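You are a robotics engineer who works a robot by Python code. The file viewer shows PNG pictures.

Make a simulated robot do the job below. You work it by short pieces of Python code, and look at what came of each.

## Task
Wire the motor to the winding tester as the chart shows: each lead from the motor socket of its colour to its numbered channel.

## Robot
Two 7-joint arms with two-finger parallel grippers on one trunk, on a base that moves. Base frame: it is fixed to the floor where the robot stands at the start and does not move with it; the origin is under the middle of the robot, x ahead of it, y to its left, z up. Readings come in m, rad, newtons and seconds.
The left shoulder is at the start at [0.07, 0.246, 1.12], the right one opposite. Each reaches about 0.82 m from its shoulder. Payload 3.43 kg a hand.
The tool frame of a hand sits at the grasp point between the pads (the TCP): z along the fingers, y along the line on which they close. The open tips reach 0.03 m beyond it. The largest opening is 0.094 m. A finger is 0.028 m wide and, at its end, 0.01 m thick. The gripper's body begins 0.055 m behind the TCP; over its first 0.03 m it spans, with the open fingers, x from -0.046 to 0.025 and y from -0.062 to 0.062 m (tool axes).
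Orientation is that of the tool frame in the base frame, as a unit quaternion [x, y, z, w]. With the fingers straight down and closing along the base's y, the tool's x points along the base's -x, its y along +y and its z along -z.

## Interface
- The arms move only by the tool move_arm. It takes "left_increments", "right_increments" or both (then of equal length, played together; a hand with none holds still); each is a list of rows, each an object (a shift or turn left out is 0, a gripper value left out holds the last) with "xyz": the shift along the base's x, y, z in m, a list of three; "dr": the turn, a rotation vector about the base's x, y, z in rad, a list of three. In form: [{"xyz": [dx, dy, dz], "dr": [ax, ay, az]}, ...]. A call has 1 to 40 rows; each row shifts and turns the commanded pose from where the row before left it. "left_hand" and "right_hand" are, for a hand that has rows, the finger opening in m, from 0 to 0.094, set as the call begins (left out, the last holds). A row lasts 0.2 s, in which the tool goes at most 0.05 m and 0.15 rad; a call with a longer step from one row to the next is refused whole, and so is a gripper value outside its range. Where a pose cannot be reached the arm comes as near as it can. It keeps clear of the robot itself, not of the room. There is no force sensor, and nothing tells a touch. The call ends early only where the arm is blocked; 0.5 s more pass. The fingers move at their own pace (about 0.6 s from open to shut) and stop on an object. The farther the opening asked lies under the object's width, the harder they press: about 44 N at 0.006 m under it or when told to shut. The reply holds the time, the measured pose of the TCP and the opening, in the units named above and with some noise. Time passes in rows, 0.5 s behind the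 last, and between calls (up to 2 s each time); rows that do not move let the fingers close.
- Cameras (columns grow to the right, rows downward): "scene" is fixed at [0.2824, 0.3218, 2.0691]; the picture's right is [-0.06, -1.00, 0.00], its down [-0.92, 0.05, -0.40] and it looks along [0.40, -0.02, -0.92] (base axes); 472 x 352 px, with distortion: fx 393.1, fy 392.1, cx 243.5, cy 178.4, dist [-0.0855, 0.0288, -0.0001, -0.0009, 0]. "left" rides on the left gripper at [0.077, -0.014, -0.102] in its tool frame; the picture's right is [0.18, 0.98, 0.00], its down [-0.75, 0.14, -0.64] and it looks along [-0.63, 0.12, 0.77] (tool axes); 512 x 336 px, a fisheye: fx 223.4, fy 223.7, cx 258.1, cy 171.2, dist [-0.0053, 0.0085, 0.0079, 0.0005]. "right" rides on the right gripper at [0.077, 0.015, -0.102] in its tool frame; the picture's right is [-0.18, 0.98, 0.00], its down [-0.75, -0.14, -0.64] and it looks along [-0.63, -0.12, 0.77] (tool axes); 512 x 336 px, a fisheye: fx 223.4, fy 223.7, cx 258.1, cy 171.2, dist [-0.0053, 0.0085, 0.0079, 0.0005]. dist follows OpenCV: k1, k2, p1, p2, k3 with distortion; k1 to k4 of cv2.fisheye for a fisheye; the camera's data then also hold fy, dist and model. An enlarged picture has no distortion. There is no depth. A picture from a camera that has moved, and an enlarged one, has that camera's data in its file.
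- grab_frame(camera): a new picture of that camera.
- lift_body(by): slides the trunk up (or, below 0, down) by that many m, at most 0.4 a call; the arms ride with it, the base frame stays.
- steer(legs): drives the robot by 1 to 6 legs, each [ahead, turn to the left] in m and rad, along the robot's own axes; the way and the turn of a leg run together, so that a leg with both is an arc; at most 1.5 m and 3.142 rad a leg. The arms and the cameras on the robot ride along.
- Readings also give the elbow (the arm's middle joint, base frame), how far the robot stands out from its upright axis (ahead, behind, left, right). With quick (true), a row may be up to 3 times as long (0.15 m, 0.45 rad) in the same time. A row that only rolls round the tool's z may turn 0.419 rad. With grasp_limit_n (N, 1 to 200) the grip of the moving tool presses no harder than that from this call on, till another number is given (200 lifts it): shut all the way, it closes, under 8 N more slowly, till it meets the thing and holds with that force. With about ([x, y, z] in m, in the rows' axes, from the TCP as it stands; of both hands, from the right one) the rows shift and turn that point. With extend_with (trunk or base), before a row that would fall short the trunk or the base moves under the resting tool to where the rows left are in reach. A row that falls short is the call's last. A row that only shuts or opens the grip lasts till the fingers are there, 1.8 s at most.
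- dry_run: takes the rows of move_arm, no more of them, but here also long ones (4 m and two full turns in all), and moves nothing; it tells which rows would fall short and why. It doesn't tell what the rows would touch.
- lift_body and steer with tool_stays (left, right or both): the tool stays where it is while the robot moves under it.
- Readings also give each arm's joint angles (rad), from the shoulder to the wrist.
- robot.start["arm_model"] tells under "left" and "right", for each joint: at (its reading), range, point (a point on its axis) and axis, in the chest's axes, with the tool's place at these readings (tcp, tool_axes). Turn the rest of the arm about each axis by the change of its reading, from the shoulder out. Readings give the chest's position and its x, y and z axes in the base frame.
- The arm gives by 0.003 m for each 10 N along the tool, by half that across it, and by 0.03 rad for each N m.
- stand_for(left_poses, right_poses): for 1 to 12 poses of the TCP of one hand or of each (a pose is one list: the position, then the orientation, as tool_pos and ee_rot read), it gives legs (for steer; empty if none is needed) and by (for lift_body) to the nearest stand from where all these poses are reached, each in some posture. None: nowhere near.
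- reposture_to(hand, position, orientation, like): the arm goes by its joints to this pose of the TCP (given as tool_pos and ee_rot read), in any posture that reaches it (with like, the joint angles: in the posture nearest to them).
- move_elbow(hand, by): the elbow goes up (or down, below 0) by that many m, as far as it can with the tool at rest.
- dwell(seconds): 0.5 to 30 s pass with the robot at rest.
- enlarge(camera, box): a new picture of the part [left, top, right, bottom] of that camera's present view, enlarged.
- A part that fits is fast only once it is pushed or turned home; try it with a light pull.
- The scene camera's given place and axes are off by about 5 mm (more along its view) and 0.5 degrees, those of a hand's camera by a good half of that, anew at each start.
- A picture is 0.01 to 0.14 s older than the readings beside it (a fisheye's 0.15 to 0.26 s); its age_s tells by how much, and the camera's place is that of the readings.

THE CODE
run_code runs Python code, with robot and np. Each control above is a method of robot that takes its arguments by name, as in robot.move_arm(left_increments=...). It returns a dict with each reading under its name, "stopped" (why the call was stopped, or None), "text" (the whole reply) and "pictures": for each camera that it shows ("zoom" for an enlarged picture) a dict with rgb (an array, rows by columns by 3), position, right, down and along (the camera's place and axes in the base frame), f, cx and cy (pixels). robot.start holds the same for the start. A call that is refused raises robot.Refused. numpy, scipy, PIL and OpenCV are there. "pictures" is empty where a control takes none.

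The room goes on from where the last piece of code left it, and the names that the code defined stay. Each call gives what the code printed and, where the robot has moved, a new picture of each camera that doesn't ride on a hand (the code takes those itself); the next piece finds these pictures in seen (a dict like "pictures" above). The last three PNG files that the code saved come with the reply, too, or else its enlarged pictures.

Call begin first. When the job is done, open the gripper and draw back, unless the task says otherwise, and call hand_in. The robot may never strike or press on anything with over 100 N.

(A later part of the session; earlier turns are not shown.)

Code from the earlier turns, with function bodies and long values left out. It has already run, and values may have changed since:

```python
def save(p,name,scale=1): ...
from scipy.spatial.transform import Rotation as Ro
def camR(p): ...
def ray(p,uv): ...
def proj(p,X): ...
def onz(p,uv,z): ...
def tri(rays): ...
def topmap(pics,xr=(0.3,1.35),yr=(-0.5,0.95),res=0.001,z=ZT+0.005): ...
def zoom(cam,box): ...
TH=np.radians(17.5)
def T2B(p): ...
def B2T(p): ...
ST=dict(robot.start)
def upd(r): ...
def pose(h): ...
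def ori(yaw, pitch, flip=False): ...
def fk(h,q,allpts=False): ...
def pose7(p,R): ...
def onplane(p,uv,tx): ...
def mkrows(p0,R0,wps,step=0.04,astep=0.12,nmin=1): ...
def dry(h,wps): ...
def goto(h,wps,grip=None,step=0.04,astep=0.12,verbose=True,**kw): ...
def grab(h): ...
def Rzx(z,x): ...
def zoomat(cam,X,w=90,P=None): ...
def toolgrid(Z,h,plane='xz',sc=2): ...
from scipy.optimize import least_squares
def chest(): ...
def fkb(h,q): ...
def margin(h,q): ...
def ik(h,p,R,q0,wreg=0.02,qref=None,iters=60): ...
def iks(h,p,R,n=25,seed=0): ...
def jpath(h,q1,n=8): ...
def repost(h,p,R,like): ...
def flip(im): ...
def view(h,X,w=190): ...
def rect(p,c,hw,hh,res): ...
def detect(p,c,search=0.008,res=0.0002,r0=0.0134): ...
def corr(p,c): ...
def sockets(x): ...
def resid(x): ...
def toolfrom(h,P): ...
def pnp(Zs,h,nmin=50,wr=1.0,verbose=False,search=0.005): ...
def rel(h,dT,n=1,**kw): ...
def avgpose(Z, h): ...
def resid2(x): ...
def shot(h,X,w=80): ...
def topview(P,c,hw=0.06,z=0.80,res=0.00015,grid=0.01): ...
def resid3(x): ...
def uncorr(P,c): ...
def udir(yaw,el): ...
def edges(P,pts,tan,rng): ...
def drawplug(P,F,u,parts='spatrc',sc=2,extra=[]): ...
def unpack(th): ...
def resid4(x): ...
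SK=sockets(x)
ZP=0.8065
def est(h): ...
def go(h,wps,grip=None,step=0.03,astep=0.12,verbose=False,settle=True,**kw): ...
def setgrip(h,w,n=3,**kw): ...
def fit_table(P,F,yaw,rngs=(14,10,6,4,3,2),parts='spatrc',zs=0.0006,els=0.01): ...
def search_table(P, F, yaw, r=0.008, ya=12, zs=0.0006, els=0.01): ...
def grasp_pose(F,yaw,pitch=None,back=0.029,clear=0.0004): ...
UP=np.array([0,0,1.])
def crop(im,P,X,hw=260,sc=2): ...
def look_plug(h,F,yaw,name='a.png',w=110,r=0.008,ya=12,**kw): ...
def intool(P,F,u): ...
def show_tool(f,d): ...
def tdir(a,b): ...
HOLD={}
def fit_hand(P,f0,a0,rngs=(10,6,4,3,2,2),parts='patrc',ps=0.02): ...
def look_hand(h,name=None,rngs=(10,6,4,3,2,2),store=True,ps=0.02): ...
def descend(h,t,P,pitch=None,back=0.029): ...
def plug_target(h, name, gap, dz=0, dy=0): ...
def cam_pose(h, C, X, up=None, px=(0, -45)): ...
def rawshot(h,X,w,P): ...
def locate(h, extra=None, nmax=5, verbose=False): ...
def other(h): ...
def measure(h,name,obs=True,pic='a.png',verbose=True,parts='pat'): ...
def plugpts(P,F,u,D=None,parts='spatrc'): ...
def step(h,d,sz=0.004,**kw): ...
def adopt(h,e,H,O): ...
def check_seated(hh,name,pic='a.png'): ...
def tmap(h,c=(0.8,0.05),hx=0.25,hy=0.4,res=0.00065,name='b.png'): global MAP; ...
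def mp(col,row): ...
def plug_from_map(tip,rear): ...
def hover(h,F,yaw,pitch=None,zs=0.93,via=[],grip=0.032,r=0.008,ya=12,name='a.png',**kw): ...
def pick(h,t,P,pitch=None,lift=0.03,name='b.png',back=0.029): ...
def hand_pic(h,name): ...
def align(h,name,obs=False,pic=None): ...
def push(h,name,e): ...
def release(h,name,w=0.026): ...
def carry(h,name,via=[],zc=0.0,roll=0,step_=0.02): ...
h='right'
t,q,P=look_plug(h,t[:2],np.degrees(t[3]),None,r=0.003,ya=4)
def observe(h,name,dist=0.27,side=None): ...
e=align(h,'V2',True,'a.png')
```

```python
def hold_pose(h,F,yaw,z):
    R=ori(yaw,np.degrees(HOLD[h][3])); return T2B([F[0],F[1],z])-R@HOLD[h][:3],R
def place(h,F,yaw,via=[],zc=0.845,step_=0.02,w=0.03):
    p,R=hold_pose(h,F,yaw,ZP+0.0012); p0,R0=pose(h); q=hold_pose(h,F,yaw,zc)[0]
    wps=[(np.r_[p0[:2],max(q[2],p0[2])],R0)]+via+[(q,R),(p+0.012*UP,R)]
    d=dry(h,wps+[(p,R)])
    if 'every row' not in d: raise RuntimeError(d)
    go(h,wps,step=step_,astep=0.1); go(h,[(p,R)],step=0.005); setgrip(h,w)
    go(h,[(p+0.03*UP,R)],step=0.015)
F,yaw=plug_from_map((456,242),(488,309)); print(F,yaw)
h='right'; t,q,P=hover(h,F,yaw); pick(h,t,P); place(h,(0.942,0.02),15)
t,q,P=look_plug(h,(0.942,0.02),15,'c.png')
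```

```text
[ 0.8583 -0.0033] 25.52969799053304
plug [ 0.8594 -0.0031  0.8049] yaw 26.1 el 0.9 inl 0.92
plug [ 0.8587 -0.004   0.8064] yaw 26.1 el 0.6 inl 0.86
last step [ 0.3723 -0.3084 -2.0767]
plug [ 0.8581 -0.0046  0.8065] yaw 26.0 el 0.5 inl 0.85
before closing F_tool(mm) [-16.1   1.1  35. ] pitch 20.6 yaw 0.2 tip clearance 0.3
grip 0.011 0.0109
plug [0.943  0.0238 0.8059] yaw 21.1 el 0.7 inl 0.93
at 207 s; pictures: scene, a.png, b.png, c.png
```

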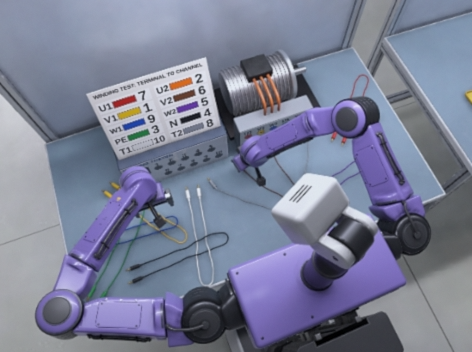

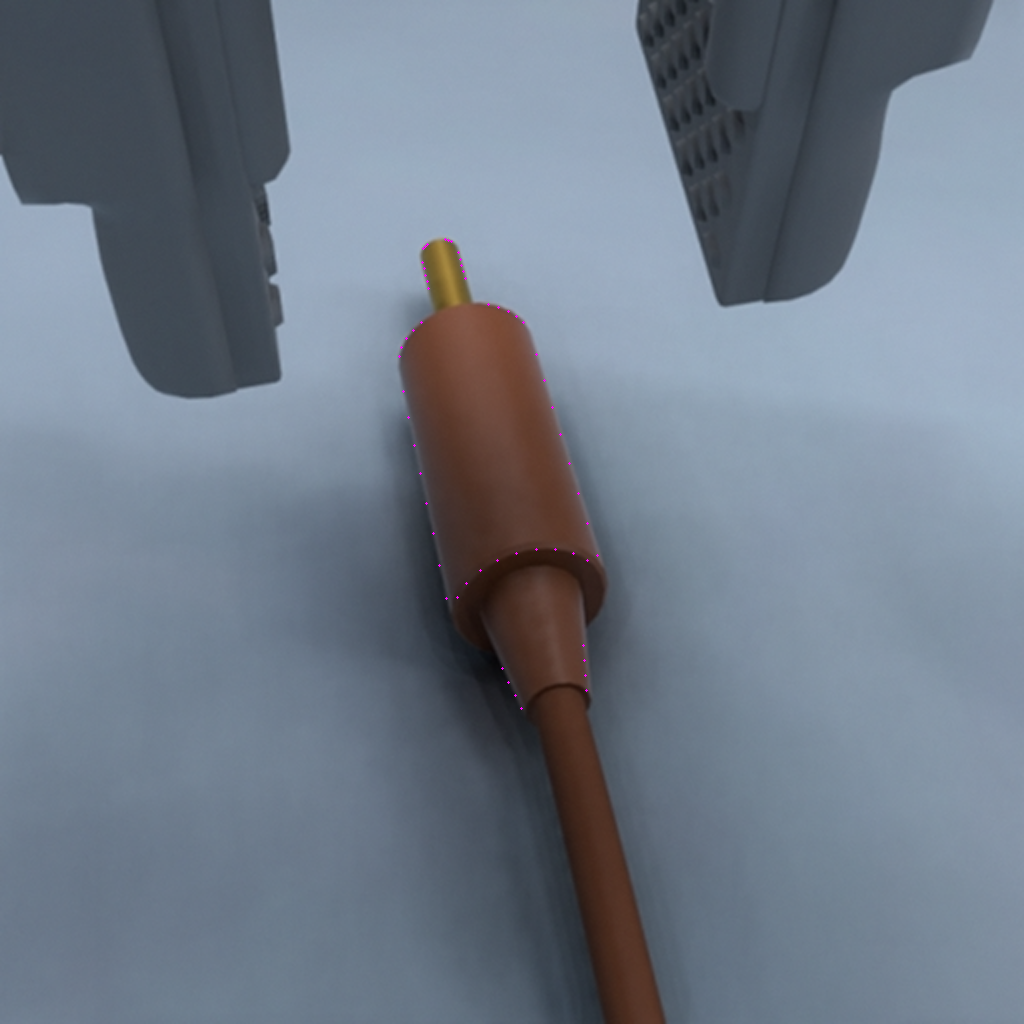

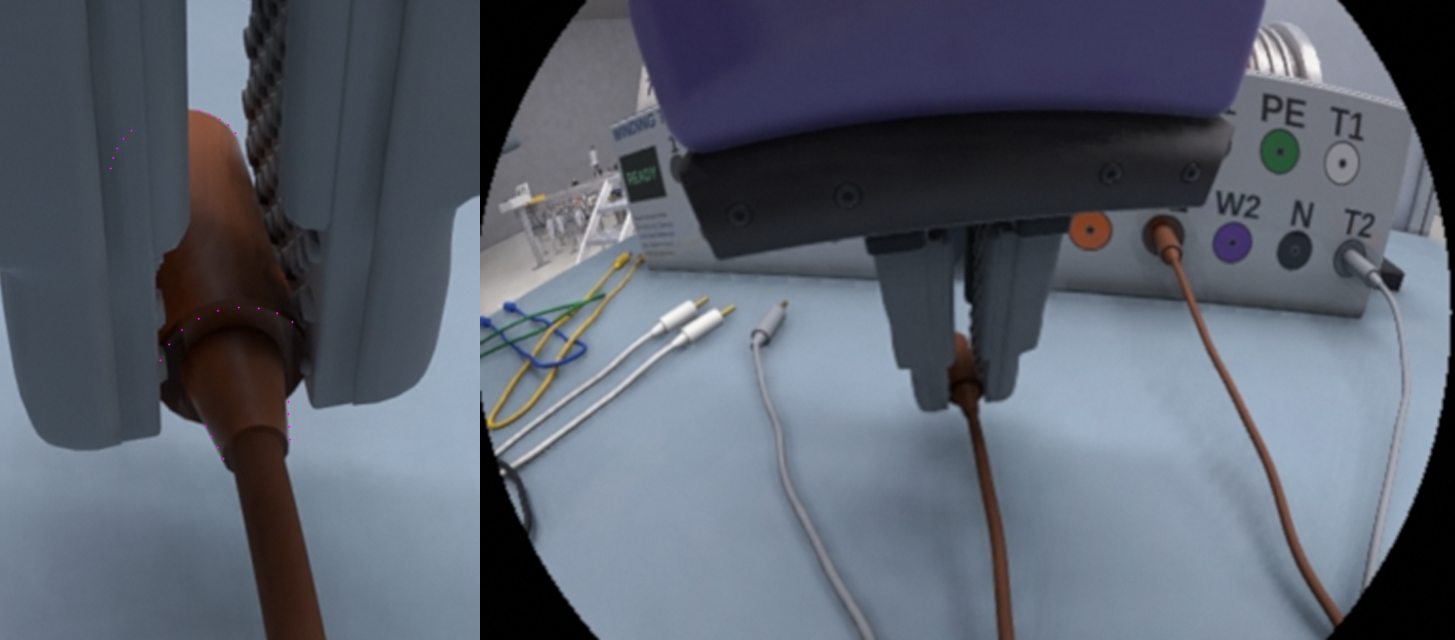

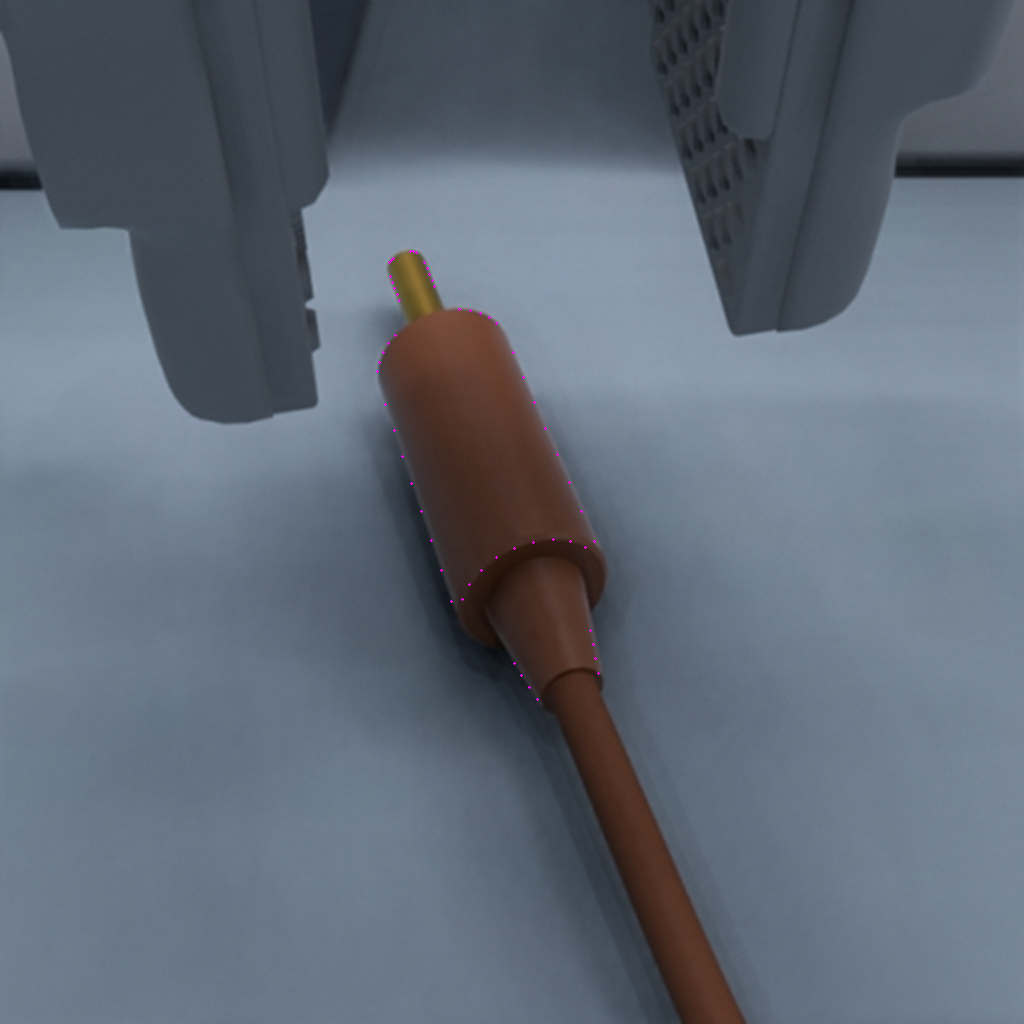

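```python
go('right',[(T2B([0.88,0.0,0.95]),ori(10,15)),(T2B([0.84,-0.30,0.99]),ori(0,10))])
go('left',[(T2B([0.80,0.45,1.0]),ori(10,0))],grip=0.094); tmap('left',(0.8,0.35))
for F,yaw in [((0.711,0.485),90),((0.80,-0.01),-30),((0.85,0.63),88),((0.665,0.635),135)]:
    print(F,yaw); iks('left',*grasp_pose(F,yaw),n=14)
```

```text
(0.711, 0.485) 90
[ 2.16 -0.03 -0.37  2.23  0.29  0.13  1.03] m 0.28 elbowT [0.714  0.2815 1.3285]
[ 2.19  0.05 -0.34  2.23 -2.31 -0.18 -2.55] m 0.28 elbowT [0.7087 0.3048 1.3355]
[ 1.46  1.58  1.07  2.23  0.4   1.63 -1.22] m 0.28 elbowT [0.4772 0.5683 1.1733]
[ 0.49  1.58  2.04  2.23  0.41  1.62 -1.21] m 0.28 elbowT [0.4787 0.5683 1.1755]
[ 2.11 -0.16 -0.43  2.23 -0.68  0.15  2.07] m 0.24 elbowT [0.7193 0.2463 1.3141]
(0.8, -0.01) -30
[ 1.49  0.3   1.1   1.97  0.55  1.24 -2.09] m 0.55 elbowT [0.7403 0.34   1.1548]
[ 1.04  0.42  1.5   1.97  0.22  1.59 -2.5 ] m 0.50 elbowT [0.6955 0.3703 1.049 ]
[ 1.85  0.04  0.8   1.97 -1.88 -0.86  1.9 ] m 0.44 elbowT [0.7427 0.2715 1.2503]
[ 1.88  0.01  0.77  1.97  0.83  0.82 -1.65] m 0.41 elbowT [0.7403 0.2624 1.2591]
(0.85, 0.63) 88
[ 1.64  1.3   0.97  1.49  0.86  1.32 -1.62] m 1.02 elbowT [0.5571 0.5519 1.18  ]
[ 2.02  1.15  0.42  1.49  1.12  1.11 -1.5 ] m 0.95 elbowT [0.5854 0.5381 1.2217]
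[ 2.01  1.15  0.42  1.49 -1.42 -1.11  2.24] m 0.76 elbowT [0.585  0.5384 1.2212]
[ 2.09  0.53 -0.26  1.49  2.19  0.49 -1.57] m 0.68 elbowT [0.6854 0.4322 1.2867]
[ 0.83  1.33  1.95  1.49  0.6   1.52 -1.77] m 0.62 elbowT [0.5343 0.5534 1.1328]
[ 1.92  0.18 -0.57  1.49  0.51 -0.4   0.91] m 0.58 elbowT [0.7306 0.3482 1.2643]
[ 1.84  0.07 -0.69  1.49 -2.47  0.48 -2.71] m 0.29 elbowT [0.7407 0.3198 1.2456]
(0.665, 0.635) 135
[ 1.62  1.72  1.01  1.79  0.71  1.64 -1.09] m 0.72 elbowT [0.4382 0.5683 1.1734]
[ 2.04  0.31 -0.67  1.79  0.39 -0.42  1.58] m 0.71 elbowT [0.7091 0.385  1.2914]
[ 1.8   0.06 -0.85  1.79 -2.26  0.64 -2.36] m 0.46 elbowT [0.742  0.3206 1.2376]
[ 2.32  0.69 -0.49  1.79 -0.8  -0.59  2.55] m 0.45 elbowT [0.631  0.4749 1.3172]
[ 0.23  1.74  2.25  1.79  0.95  1.42 -0.96] m 0.31 elbowT [0.4685 0.5678 1.2189]
[-1.    1.32 -2.55  1.79  0.53  1.79 -1.22] m 0.02 elbowT [0.4215 0.5625 1.1386]
at 213 s; pictures: scene, b.png
```

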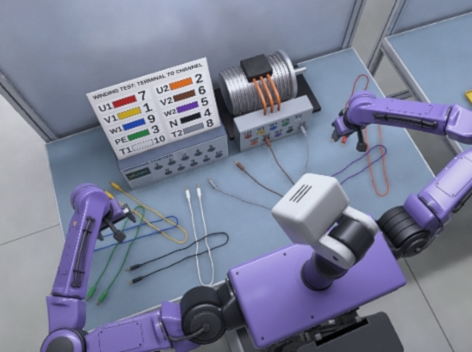

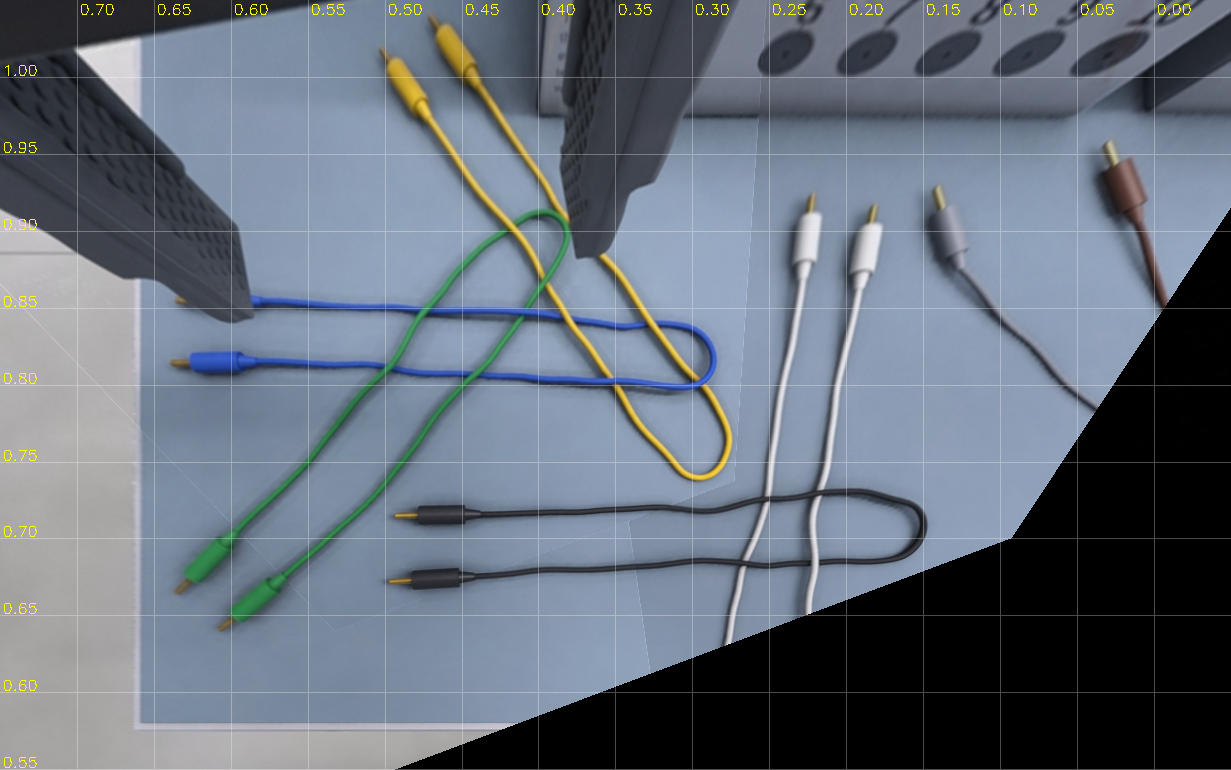

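```python
F,yaw=plug_from_map((394,515),(466,514)); print(F,yaw)
p,R=grasp_pose(F,yaw); HOLD['left']=np.r_[-0.016,0,0.035,np.radians(21),0]
W=[(np.r_[p[:2],0.93],R),(p,R),(p+0.08*UP,R),hold_pose('left',(0.80,0.35),45,0.89),hold_pose('left',(0.82,0.15),-10,0.89),hold_pose('left',(0.82,-0.02),-40,0.86),hold_pose('left',(0.82,-0.02),-40,ZP)]
print(dry('left',W)); q=np.array(ST['left_joint angles']); print(q)
for w in W: q,e=ik('left',*w,q,wreg=0.005); print(np.round(q,2),round(e,4))
```

```text
[0.7155 0.4779] 90.79572355273919
every row is in reach
[ 2.136  1.573  1.005  2.026 -0.956 -1.906  1.237]
[ 1.92  1.72  0.94  2.38 -1.42 -2.03  2.95] 0.0
[ 1.81  1.54  0.72  2.22 -1.74 -1.63  2.94] 0.0
[ 1.94  1.71  0.86  2.36 -1.48 -1.97  2.94] 0.0
[ 1.96  1.26  0.82  2.38 -1.64 -1.62  2.47] 0.0
[ 1.85  0.78  0.97  2.32 -1.75 -1.28  1.86] 0.0
[ 1.68  0.31  1.1   1.98 -1.71 -1.11  1.44] 0.0
[ 1.57  0.28  1.05  1.89 -1.86 -1.05  1.46] 0.0
at 213 s; pictures: scene
```

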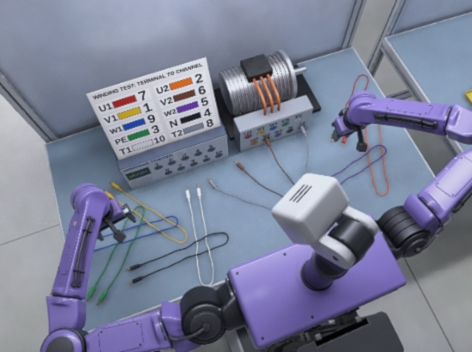

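```python
h='left'; t,q,P=hover(h,F,yaw,zs=0.90); print(ST['left_joint angles'],B2T(ST['left_elbow']))
```

```text
plug [0.7134 0.4841 0.8005] yaw 90.7 el 2.2 inl 0.98
[1.869, 1.616, 0.756, 2.281, -1.658, -1.756, 2.925] [0.4672 0.5708 1.1726]
at 217 s; pictures: scene, a.png
```

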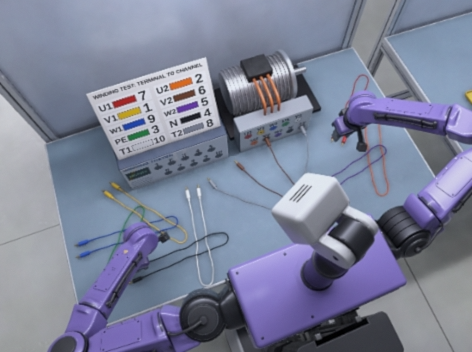

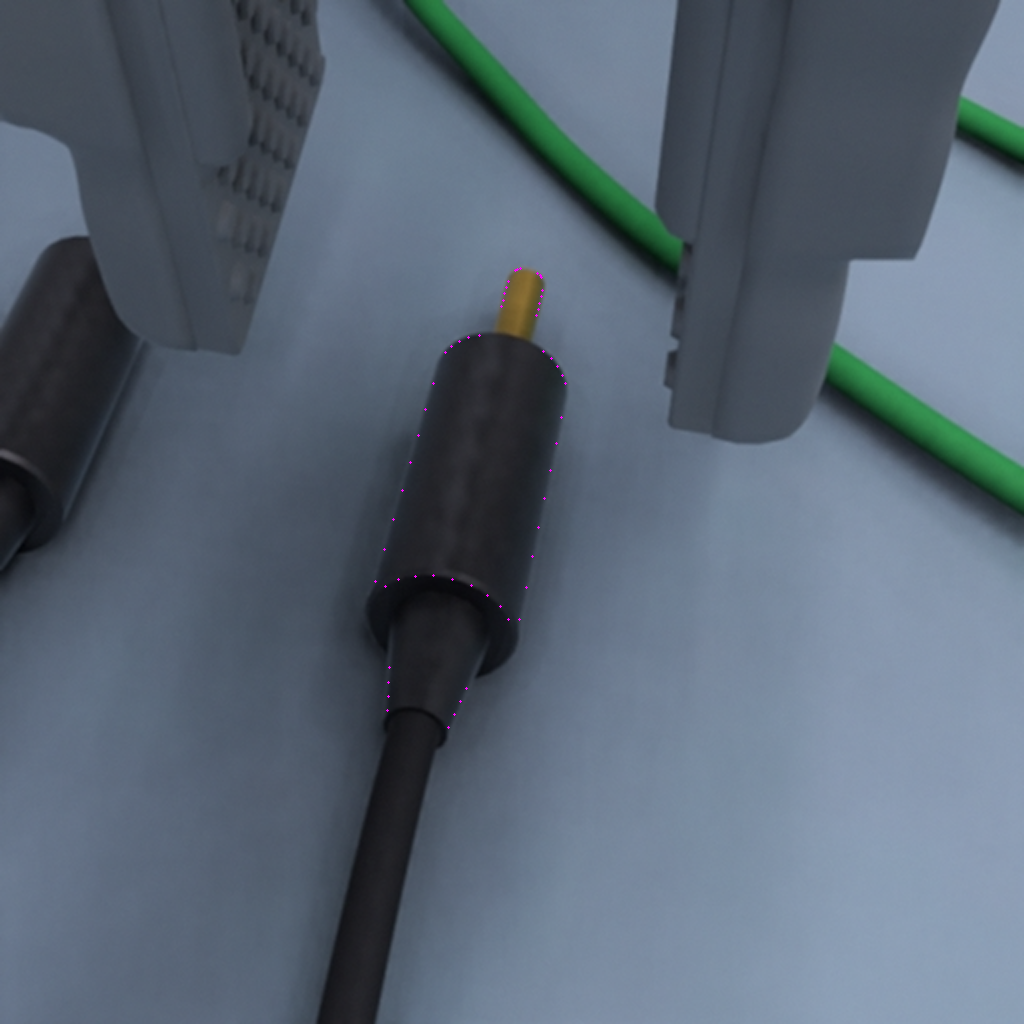

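```python
def rob(r): return np.sign(r)*np.sqrt(np.log1p(r*r))
def fit_table(P,F,yaw,rngs=(14,10,6,4,3,2),parts='spatrc',zs=0.0001,els=0.002,z0=None):
    z0=ZP if z0 is None else z0; t=np.r_[F[0],F[1],z0,np.radians(yaw),0.]
    for rng in rngs:
        q,n,ok=edges(P,*plugpts(P,T2B(t[:3]),udir(*t[3:]),parts=parts)[:2],rng)
        def f(t): return np.r_[rob(((proj(P,plugpts(P,T2B(t[:3]),udir(*t[3:]),parts=parts)[0])-q)*n).sum(1)*ok/max(1.2,rng/3)),(t[2]-z0)/zs,t[4]/els]
        s=least_squares(f,t,x_scale=0.001); t=s.x
    return t,((np.abs(s.fun[:-2])<1.0)&ok).mean()
search_table.__defaults__=(0.008,12,0.0001,0.002)
t,q,P=look_plug(h,(0.714,0.478),90.7,'a.png',r=0.005,ya=4)
pick(h,t,P,lift=0.05)
```

```text
plug [0.7143 0.4774 0.8065] yaw 91.1 el -0.0 inl 0.88
plug [0.715  0.4778 0.8065] yaw 90.8 el 0.0 inl 0.95
last step [-0.0675  0.1982 -3.5601]
plug [0.7149 0.4771 0.8065] yaw 90.8 el 0.0 inl 0.95
before closing F_tool(mm) [-16.7  -0.   35. ] pitch 20.9 yaw -0.1 tip clearance 0.2
grip 0.0115 0.0115
at 223 s; pictures: scene, a.png, b.png
```

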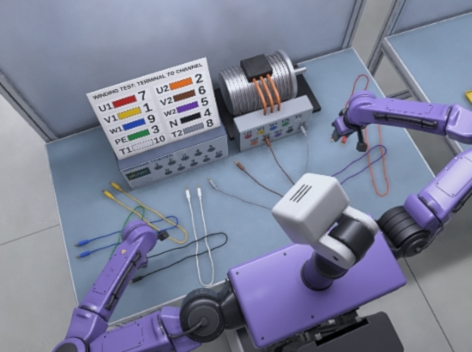

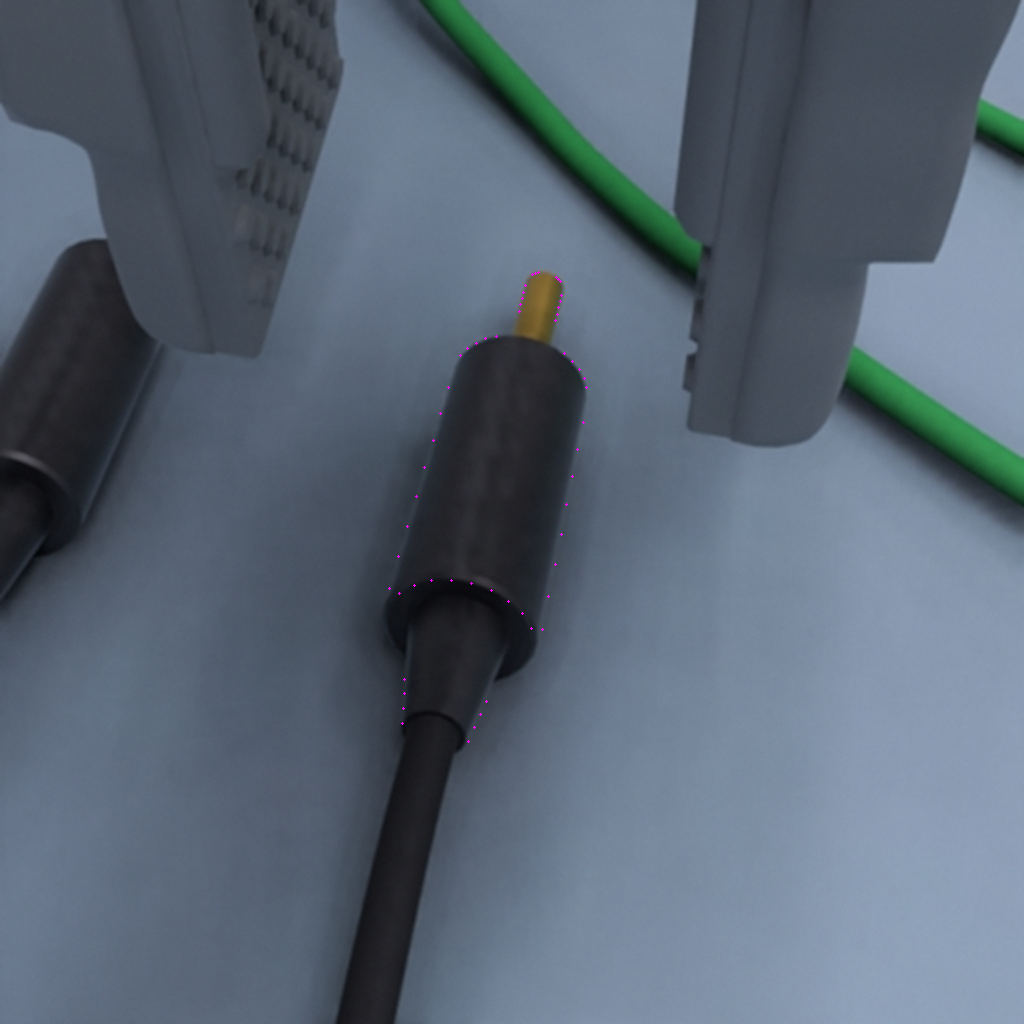

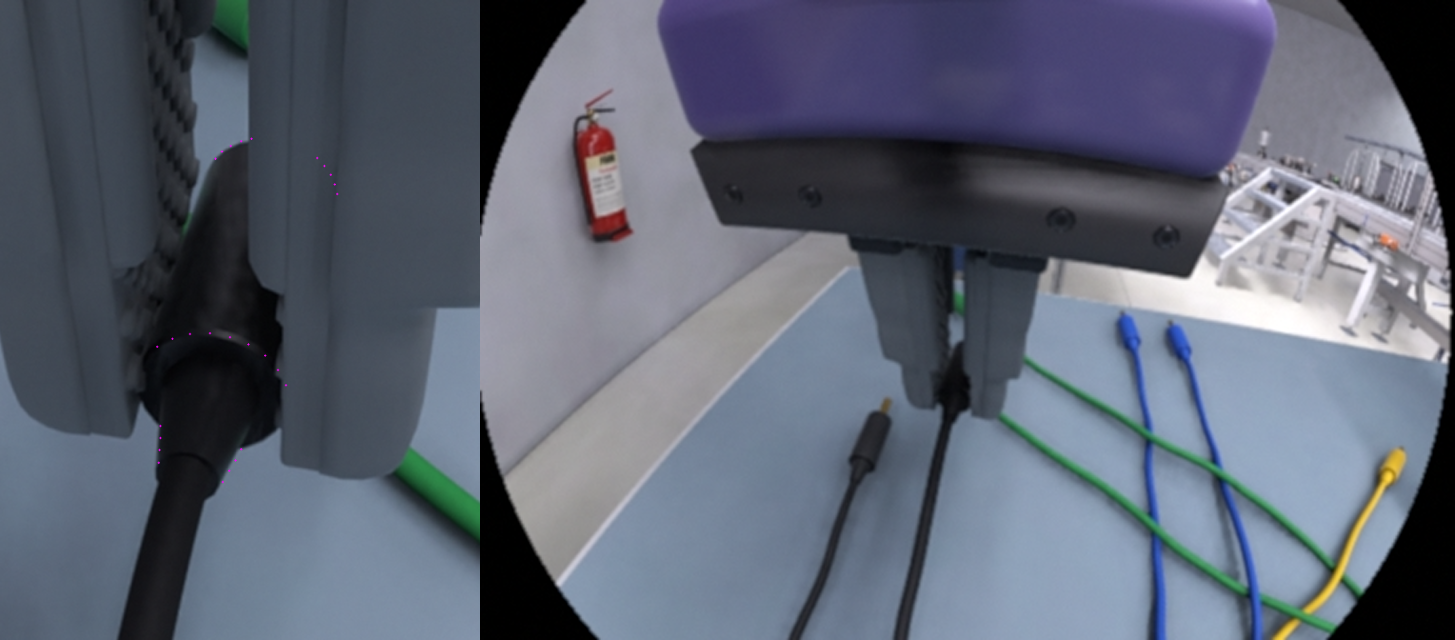

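```python
sv=(ST['chest position'],ST['chest axes'])
for ang,dx,dz in [(0,0,0),(-15,0,0),(-25,0,0),(-35,0,0),(-25,0.04,0)]:
    ST['chest position']=list(np.array(sv[0])+T2B([dx,0,dz])); ST['chest axes']=(np.array(sv[1])@Ro.from_euler('z',ang,degrees=True).as_matrix().T).tolist()
    for n in ('N','PE','V1'):
        q,e=ik('left',*plug_target('left',n,-0.016),[1.6,0.3,1.1,1.5,-1.7,-1.2,1.7],wreg=0.01); print(ang,dx,n,np.round(q,2),round(e,4),B2T(fkb('left',q)[2][3]))
    po,R=cam_pose('right',T2B([0.82,-0.46,0.98]),T2B(SK['N']),px=(0,-50)); q,e=ik('right',po,R,ST['right_joint angles'],wreg=0.01); print('   obs',np.round(q,2),round(e,4))
ST['chest position'],ST['chest axes']=sv
```

```text
0 0 N [ 1.15 -0.38  1.44  0.05 -1.41 -1.16  0.72] 0.3122 [0.6925 0.1452 1.0807]
0 0 PE [ 1.41 -0.38  1.51  0.55 -1.54 -1.54  1.59] 0.1335 [0.713  0.1451 1.1465]
0 0 V1 [ 1.58 -0.12  1.3   1.12 -1.39 -1.45  1.74] 0.0 [0.7425 0.2178 1.1843]
   obs [ 2.95  1.92  0.    1.72 -0.87 -1.51 -0.59] 0.1606
-15 0 N [ 1.44 -0.17  1.27  0.87 -1.46 -1.42  1.83] 0.0 [0.768  0.1079 1.1446]
-15 0 PE [ 1.61 -0.04  1.25  1.1  -1.33 -1.48  1.91] 0.0 [0.7886 0.1416 1.192 ]
-15 0 V1 [ 1.71  0.27  1.17  1.5  -1.38 -1.41  1.97] 0.0 [0.8083 0.2306 1.2188]
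   obs [ 1.78  0.94  0.99  1.42 -0.34 -1.08 -1.04] 0.0
-25 0 N [ 1.55  0.12  1.16  1.19 -1.43 -1.39  2.02] 0.0 [0.8235 0.1135 1.1732]
-25 0 PE [ 1.7   0.24  1.17  1.38 -1.33 -1.46  2.06] 0.0 [0.8341 0.145  1.2151]
-25 0 V1 [ 1.78  0.54  1.1   1.72 -1.42 -1.42  2.09] 0.0 [0.8439 0.2326 1.231 ]
   obs [ 1.62  0.63  1.2   1.17 -0.34 -1.2  -1.  ] 0.0
-35 0 N [ 1.63  0.4   1.08  1.45 -1.45 -1.37  2.17] 0.0 [0.8655 0.1098 1.1937]
-35 0 PE [ 1.78  0.51  1.08  1.61 -1.36 -1.46  2.19] 0.0 [0.8706 0.1429 1.2308]
-35 0 V1 [ 1.86  0.81  1.01  1.91 -1.47 -1.45  2.19] 0.0 [0.872  0.2328 1.236 ]
   obs [ 1.51  0.28  1.34  0.82 -0.34 -1.39 -0.99] 0.0
-25 0.04 N [ 1.58  0.13  1.14  1.34 -1.44 -1.42  2.17] 0.0 [0.8647 0.1156 1.1806]
-25 0.04 PE [ 1.73  0.24  1.15  1.51 -1.33 -1.49  2.19] 0.0 [0.8733 0.1455 1.2242]
-25 0.04 V1 [ 1.81  0.53  1.08  1.84 -1.43 -1.45  2.23] 0.0 [0.8827 0.2319 1.2388]
   obs [ 1.69  0.77  1.11  1.39 -0.38 -1.11 -1.01] 0.0
at 223 s; pictures: none, as the robot has not moved
```

```python
def heading(): return np.degrees(ST['robot x, y, heading'][2]-TH)
def turn_to(a):
    r=upd(robot.steer(legs=[[0,float(np.radians(a-heading()))]],tool_stays='both')); print('heading %.1f'%heading(),r['stopped'],B2T(list(ST['robot x, y, heading'][:2])+[0]),np.round(ST['left_joint angles'],2),np.round(ST['right_joint angles'],2)); return r
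go('right',[(T2B([0.80,-0.42,1.0]),ori(10,10))])
W=[hold_pose('left',(0.76,0.47),80,0.89),hold_pose('left',(0.82,0.35),45,0.94),hold_pose('left',(0.85,0.15),0,0.96)]
print(dry('left',W)); go('left',W,step=0.025,verbose=True)
save(flip(grab('left')),'a.png',2)
turn_to(-25)
save(flip(grab('right')),'b.png',2)
```

```text
every row is in reach
left T [0.8203 0.1475 0.9866] err 0.0029 0.011 grip 0.0115 q [ 1.85  0.78  1.22  2.25 -1.44 -1.54  1.98]
heading -13.5 None [0.388  0.0322 0.    ] [ 1.95  1.16  1.1   2.48 -1.46 -1.64  2.08] [ 2.65  0.44 -0.05  1.87 -0.25 -0.73 -0.16]
at 232 s; pictures: scene, a.png, b.png
```

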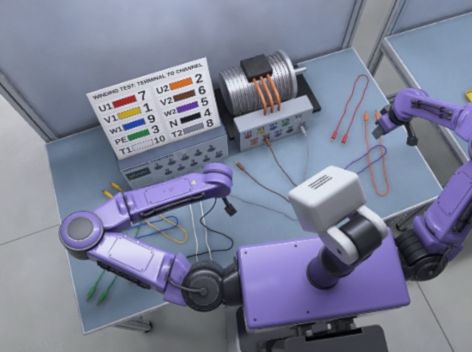

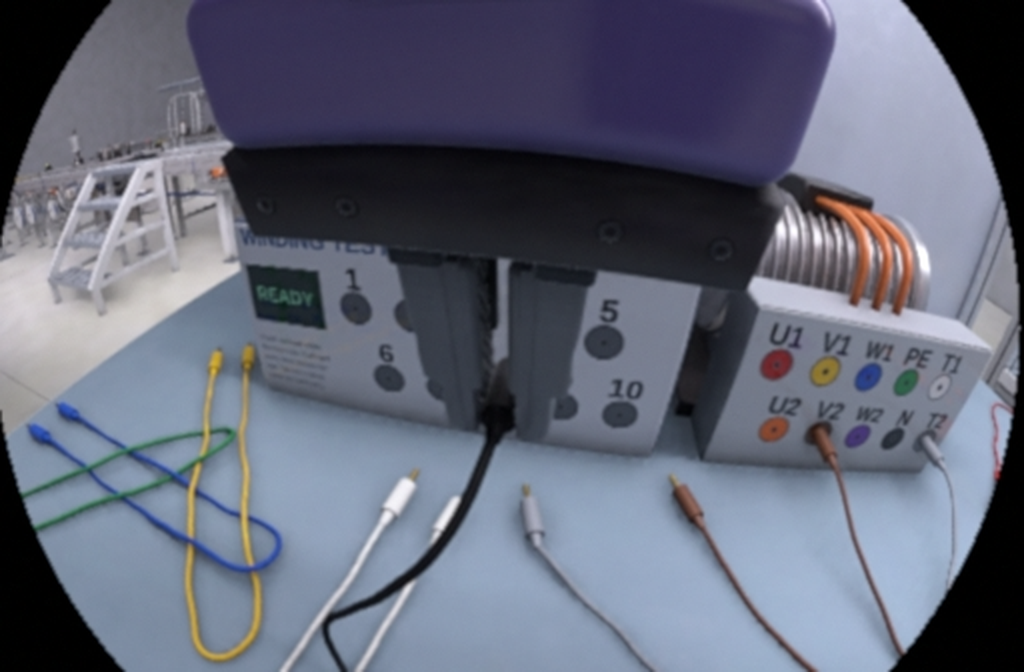

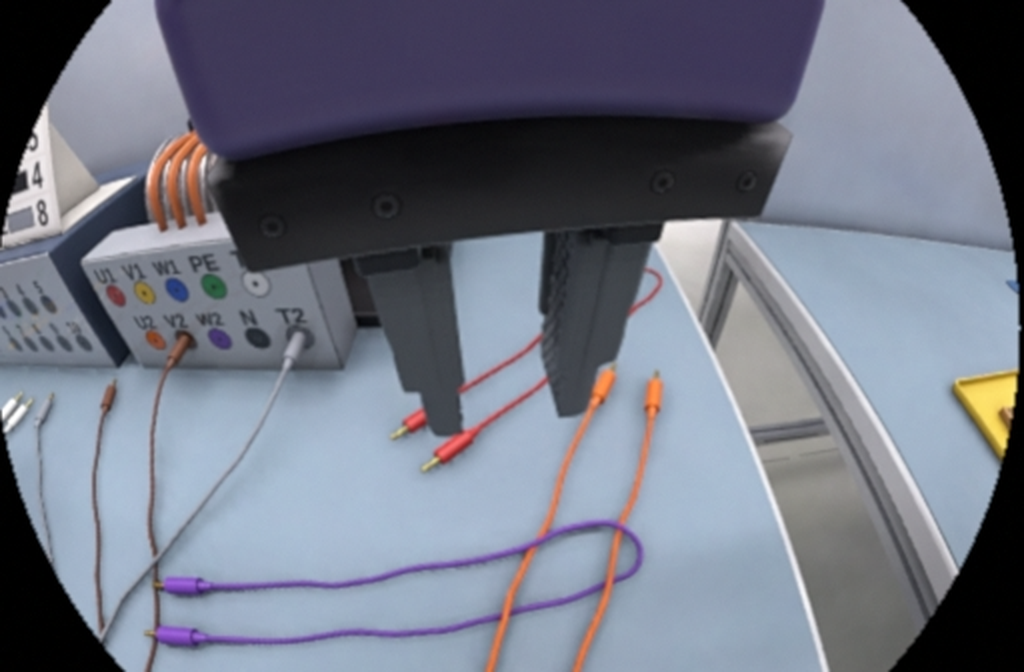

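```python
go('left',[hold_pose('left',(0.84,-0.06),-15,0.93)],step=0.02,verbose=True)
turn_to(-25)
carry('left','N',via=[hold_pose('left',(0.86,-0.17),-10,0.90)])
observe('right','N'); e=align('left','N',True,'a.png'); save(flip(grab('right')),'b.png',2)
```

```text
left T [ 0.8118 -0.0515  0.9568] err 0.0016 0.002 grip 0.0115 q [ 1.78  0.42  1.23  2.06 -1.46 -1.52  2.13]
heading -25.3 None [0.3905 0.0356 0.    ] [ 1.86  0.67  1.13  2.25 -1.48 -1.55  2.26] [ 2.44  0.28  0.21  1.66 -0.18 -0.83 -0.14]
own [-20.4  -0.2   0.9] observer [-19.2  -0.3  -0.2]
start [-19.2  -0.3  -0.2] rings 5
 aligned [-4.5 -0.1  0.6] rings 4
own [-4.5 -0.1  0.6] observer [-4.5 -0.   0.5]
at 248 s; pictures: scene, a.png, b.png
```

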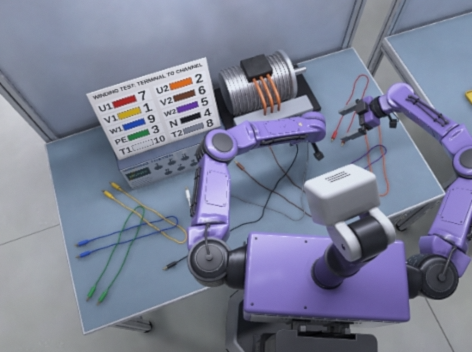

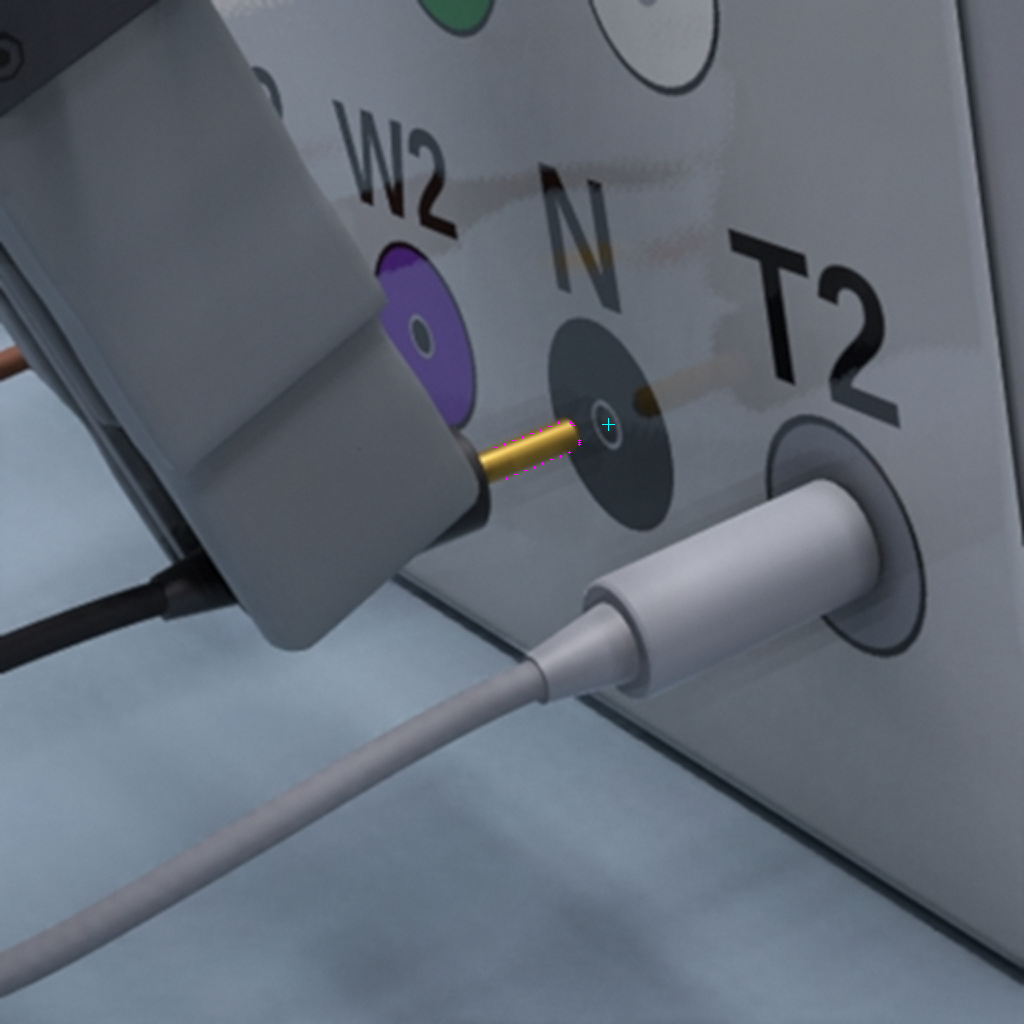

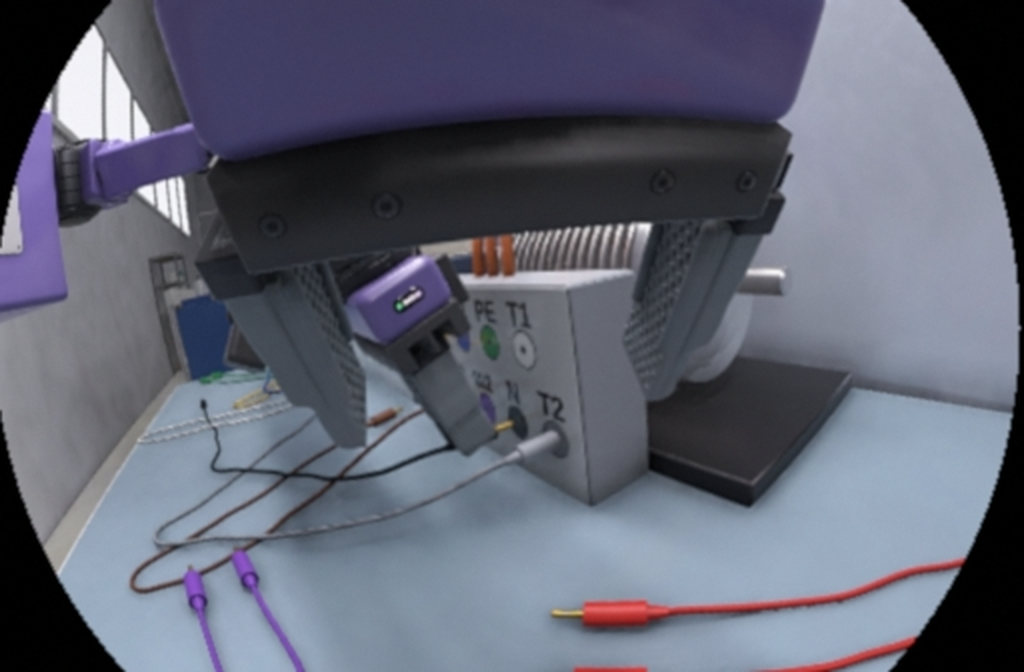

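```python
push('left','N',e); release('left','N'); check_seated('right','N','a.png')
go('left',[(T2B([0.87,-0.15,0.97]),ori(0,15)),(T2B([0.82,0.02,1.0]),ori(0,0))],grip=0.094); tmap('left',(0.8,0.05))
```

```text
depths [np.float64(4.0), np.float64(8.7), np.float64(10.8), np.float64(11.6), np.float64(15.4), np.float64(16.0), np.float64(15.9)] lag 7.2 lat [-0.4  0.1]
eased [16.  -0.3  0.2]
N seated: gap -5.0 mm angles [-1.   8.3] inl 0.97
N seated: gap -0.3 mm angles [-0.5 -0.1] inl 0.88
at 265 s; pictures: scene, c.png, a.png, b.png
```

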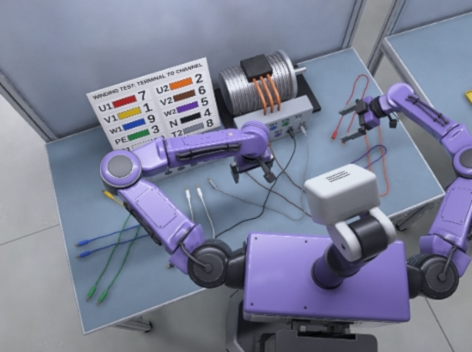

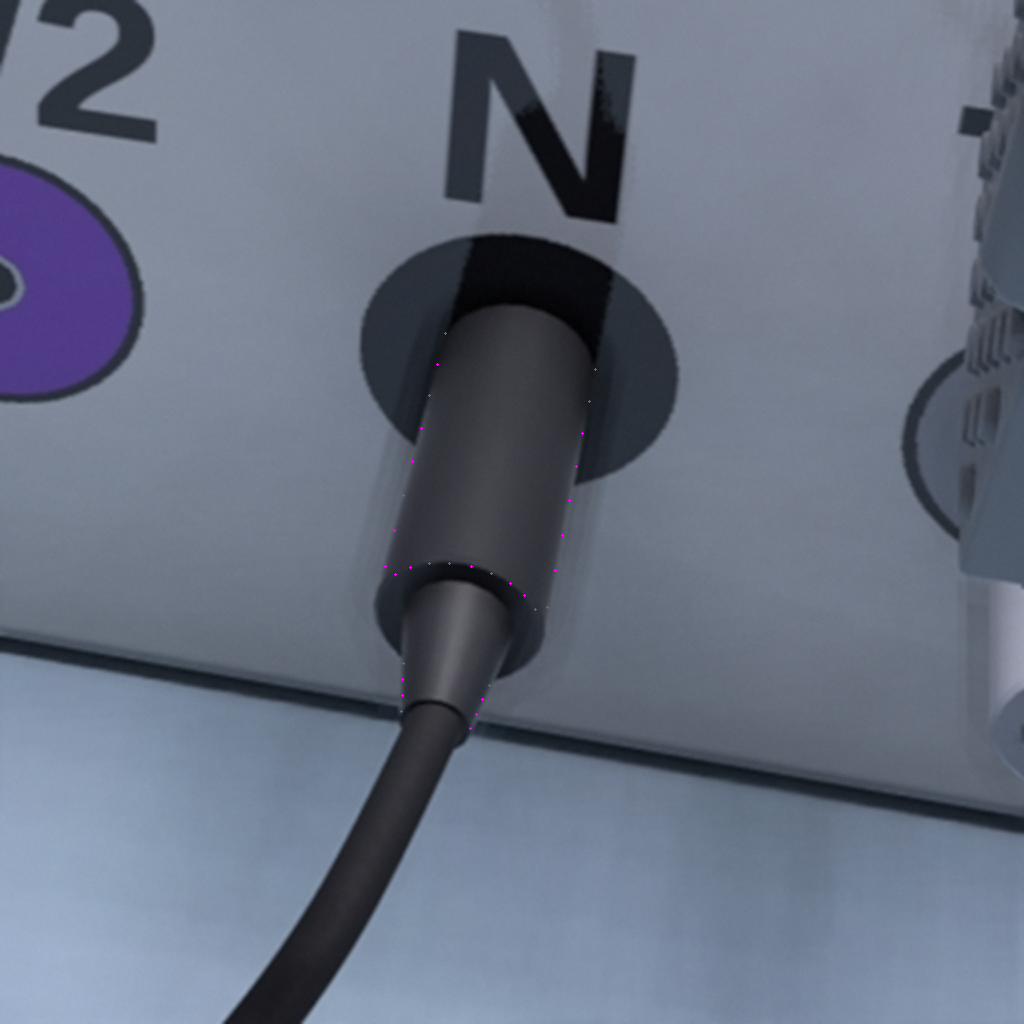

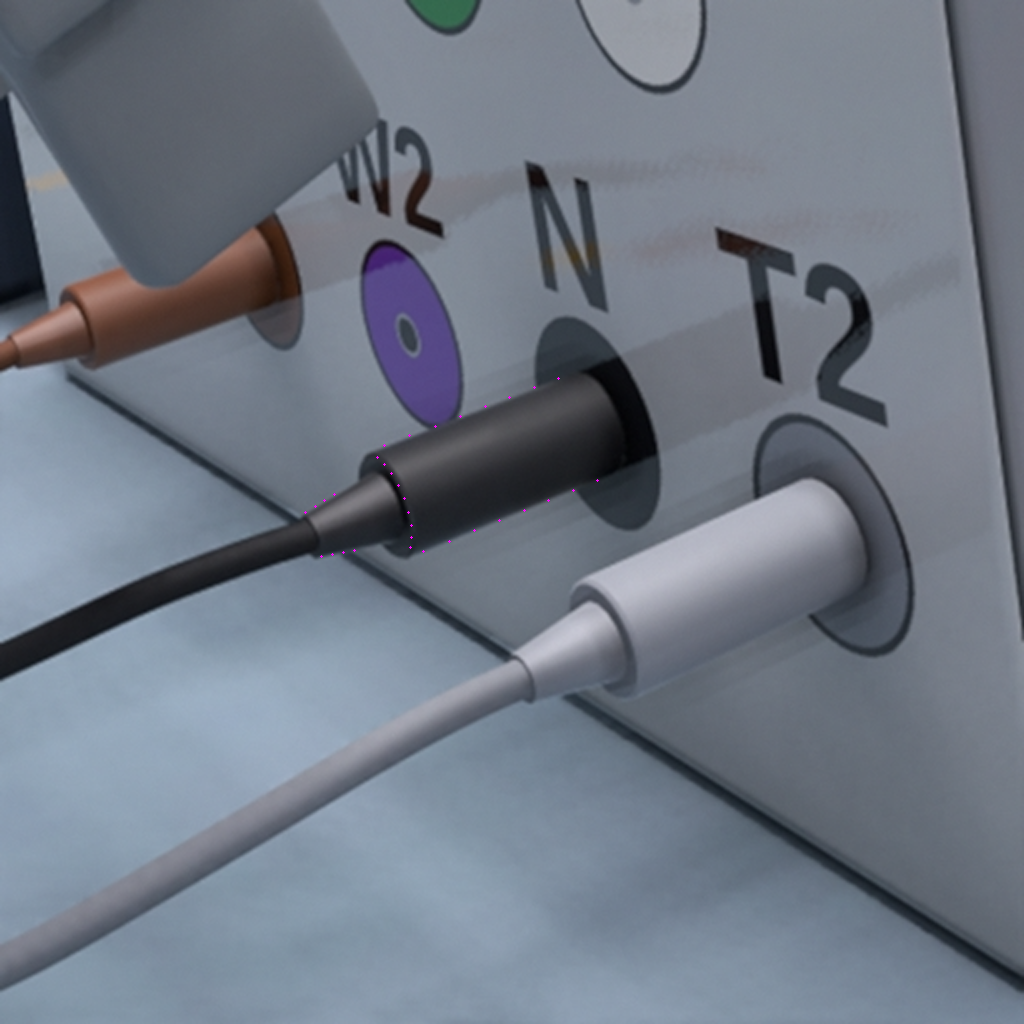

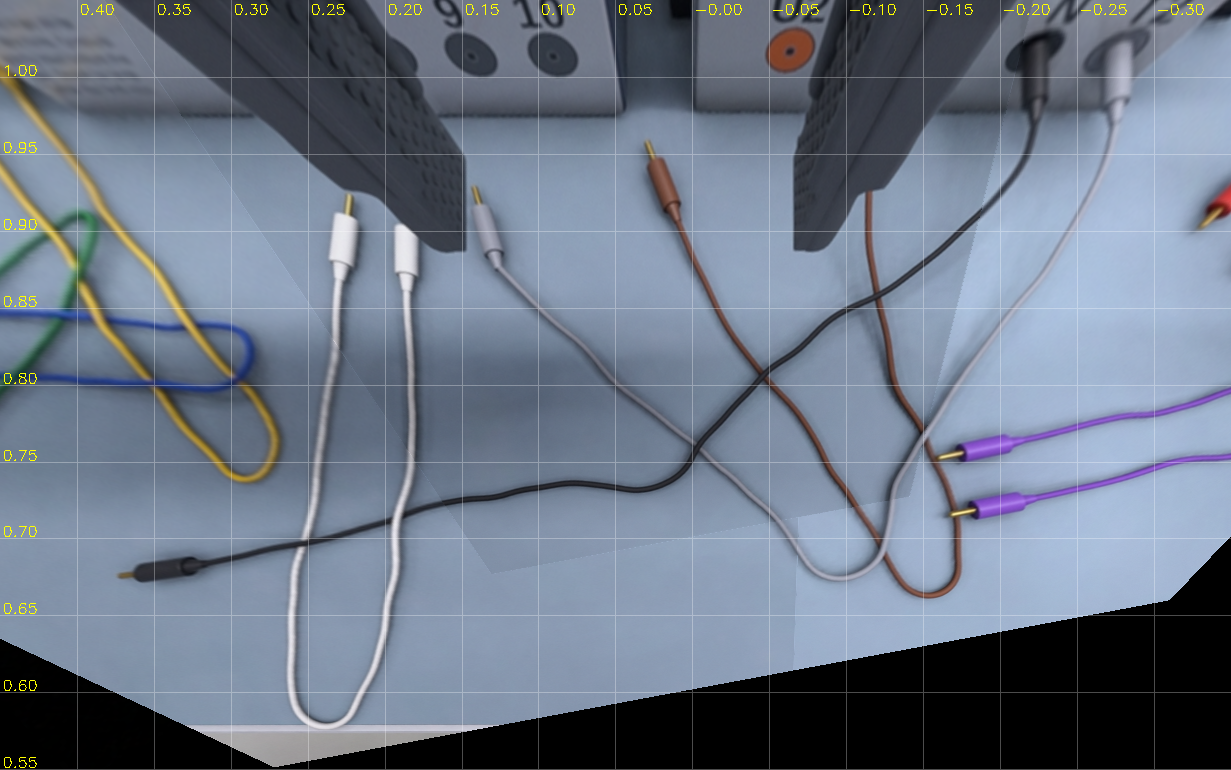

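```python
def check_seated(hh,name,pic='a.png'):
    O=locate(hh,T2B(SK[name]-[0.015,0,0])); t=np.r_[SK[name],0,0.01]; t0=t.copy()
    for rng in (8,5,3,2):
        q,n,ok=edges(O,*plugpts(O,T2B(t[:3]),udir(*t[3:]),parts='src')[:2],rng)
        def f(t): return np.r_[rob(((proj(O,plugpts(O,T2B(t[:3]),udir(*t[3:]),parts='src')[0])-q)*n).sum(1)*ok/max(1.2,rng/3)),(t-t0)/[0.005,0.0002,0.0001,0.01,0.004]]
        s=least_squares(f,t,x_scale=0.001); t=s.x
    print(name,'seated (%s): gap %.1f mm'%(hh,(t0[0]-t[0])*1000),'angles',np.round(np.degrees(t[3:]),1),'inl %.2f'%((np.abs(s.fun[:-5])<1)&ok).mean())
    if pic: save(drawplug(O,T2B(t[:3]),udir(*t[3:]),'src')[200:824,200:824],pic)
    return t0[0]-t[0]
h='left'; t,q,P=hover(h,(0.902,0.186),0,zs=0.92)
pick(h,t,P,lift=0.04)
```

```text
plug [0.8993 0.1849 0.8065] yaw 0.1 el 0.0 inl 1.00
plug [0.9    0.1851 0.8065] yaw 0.1 el 0.0 inl 1.00
last step [-0.371   0.7307 -2.1223]
plug [0.9003 0.1852 0.8065] yaw 0.1 el 0.1 inl 1.00
before closing F_tool(mm) [-16.1  -0.2  36.2] pitch 21.2 yaw -0.3 tip clearance 1.4
grip 0.011 0.011
at 273 s; pictures: scene, a.png, b.png
```

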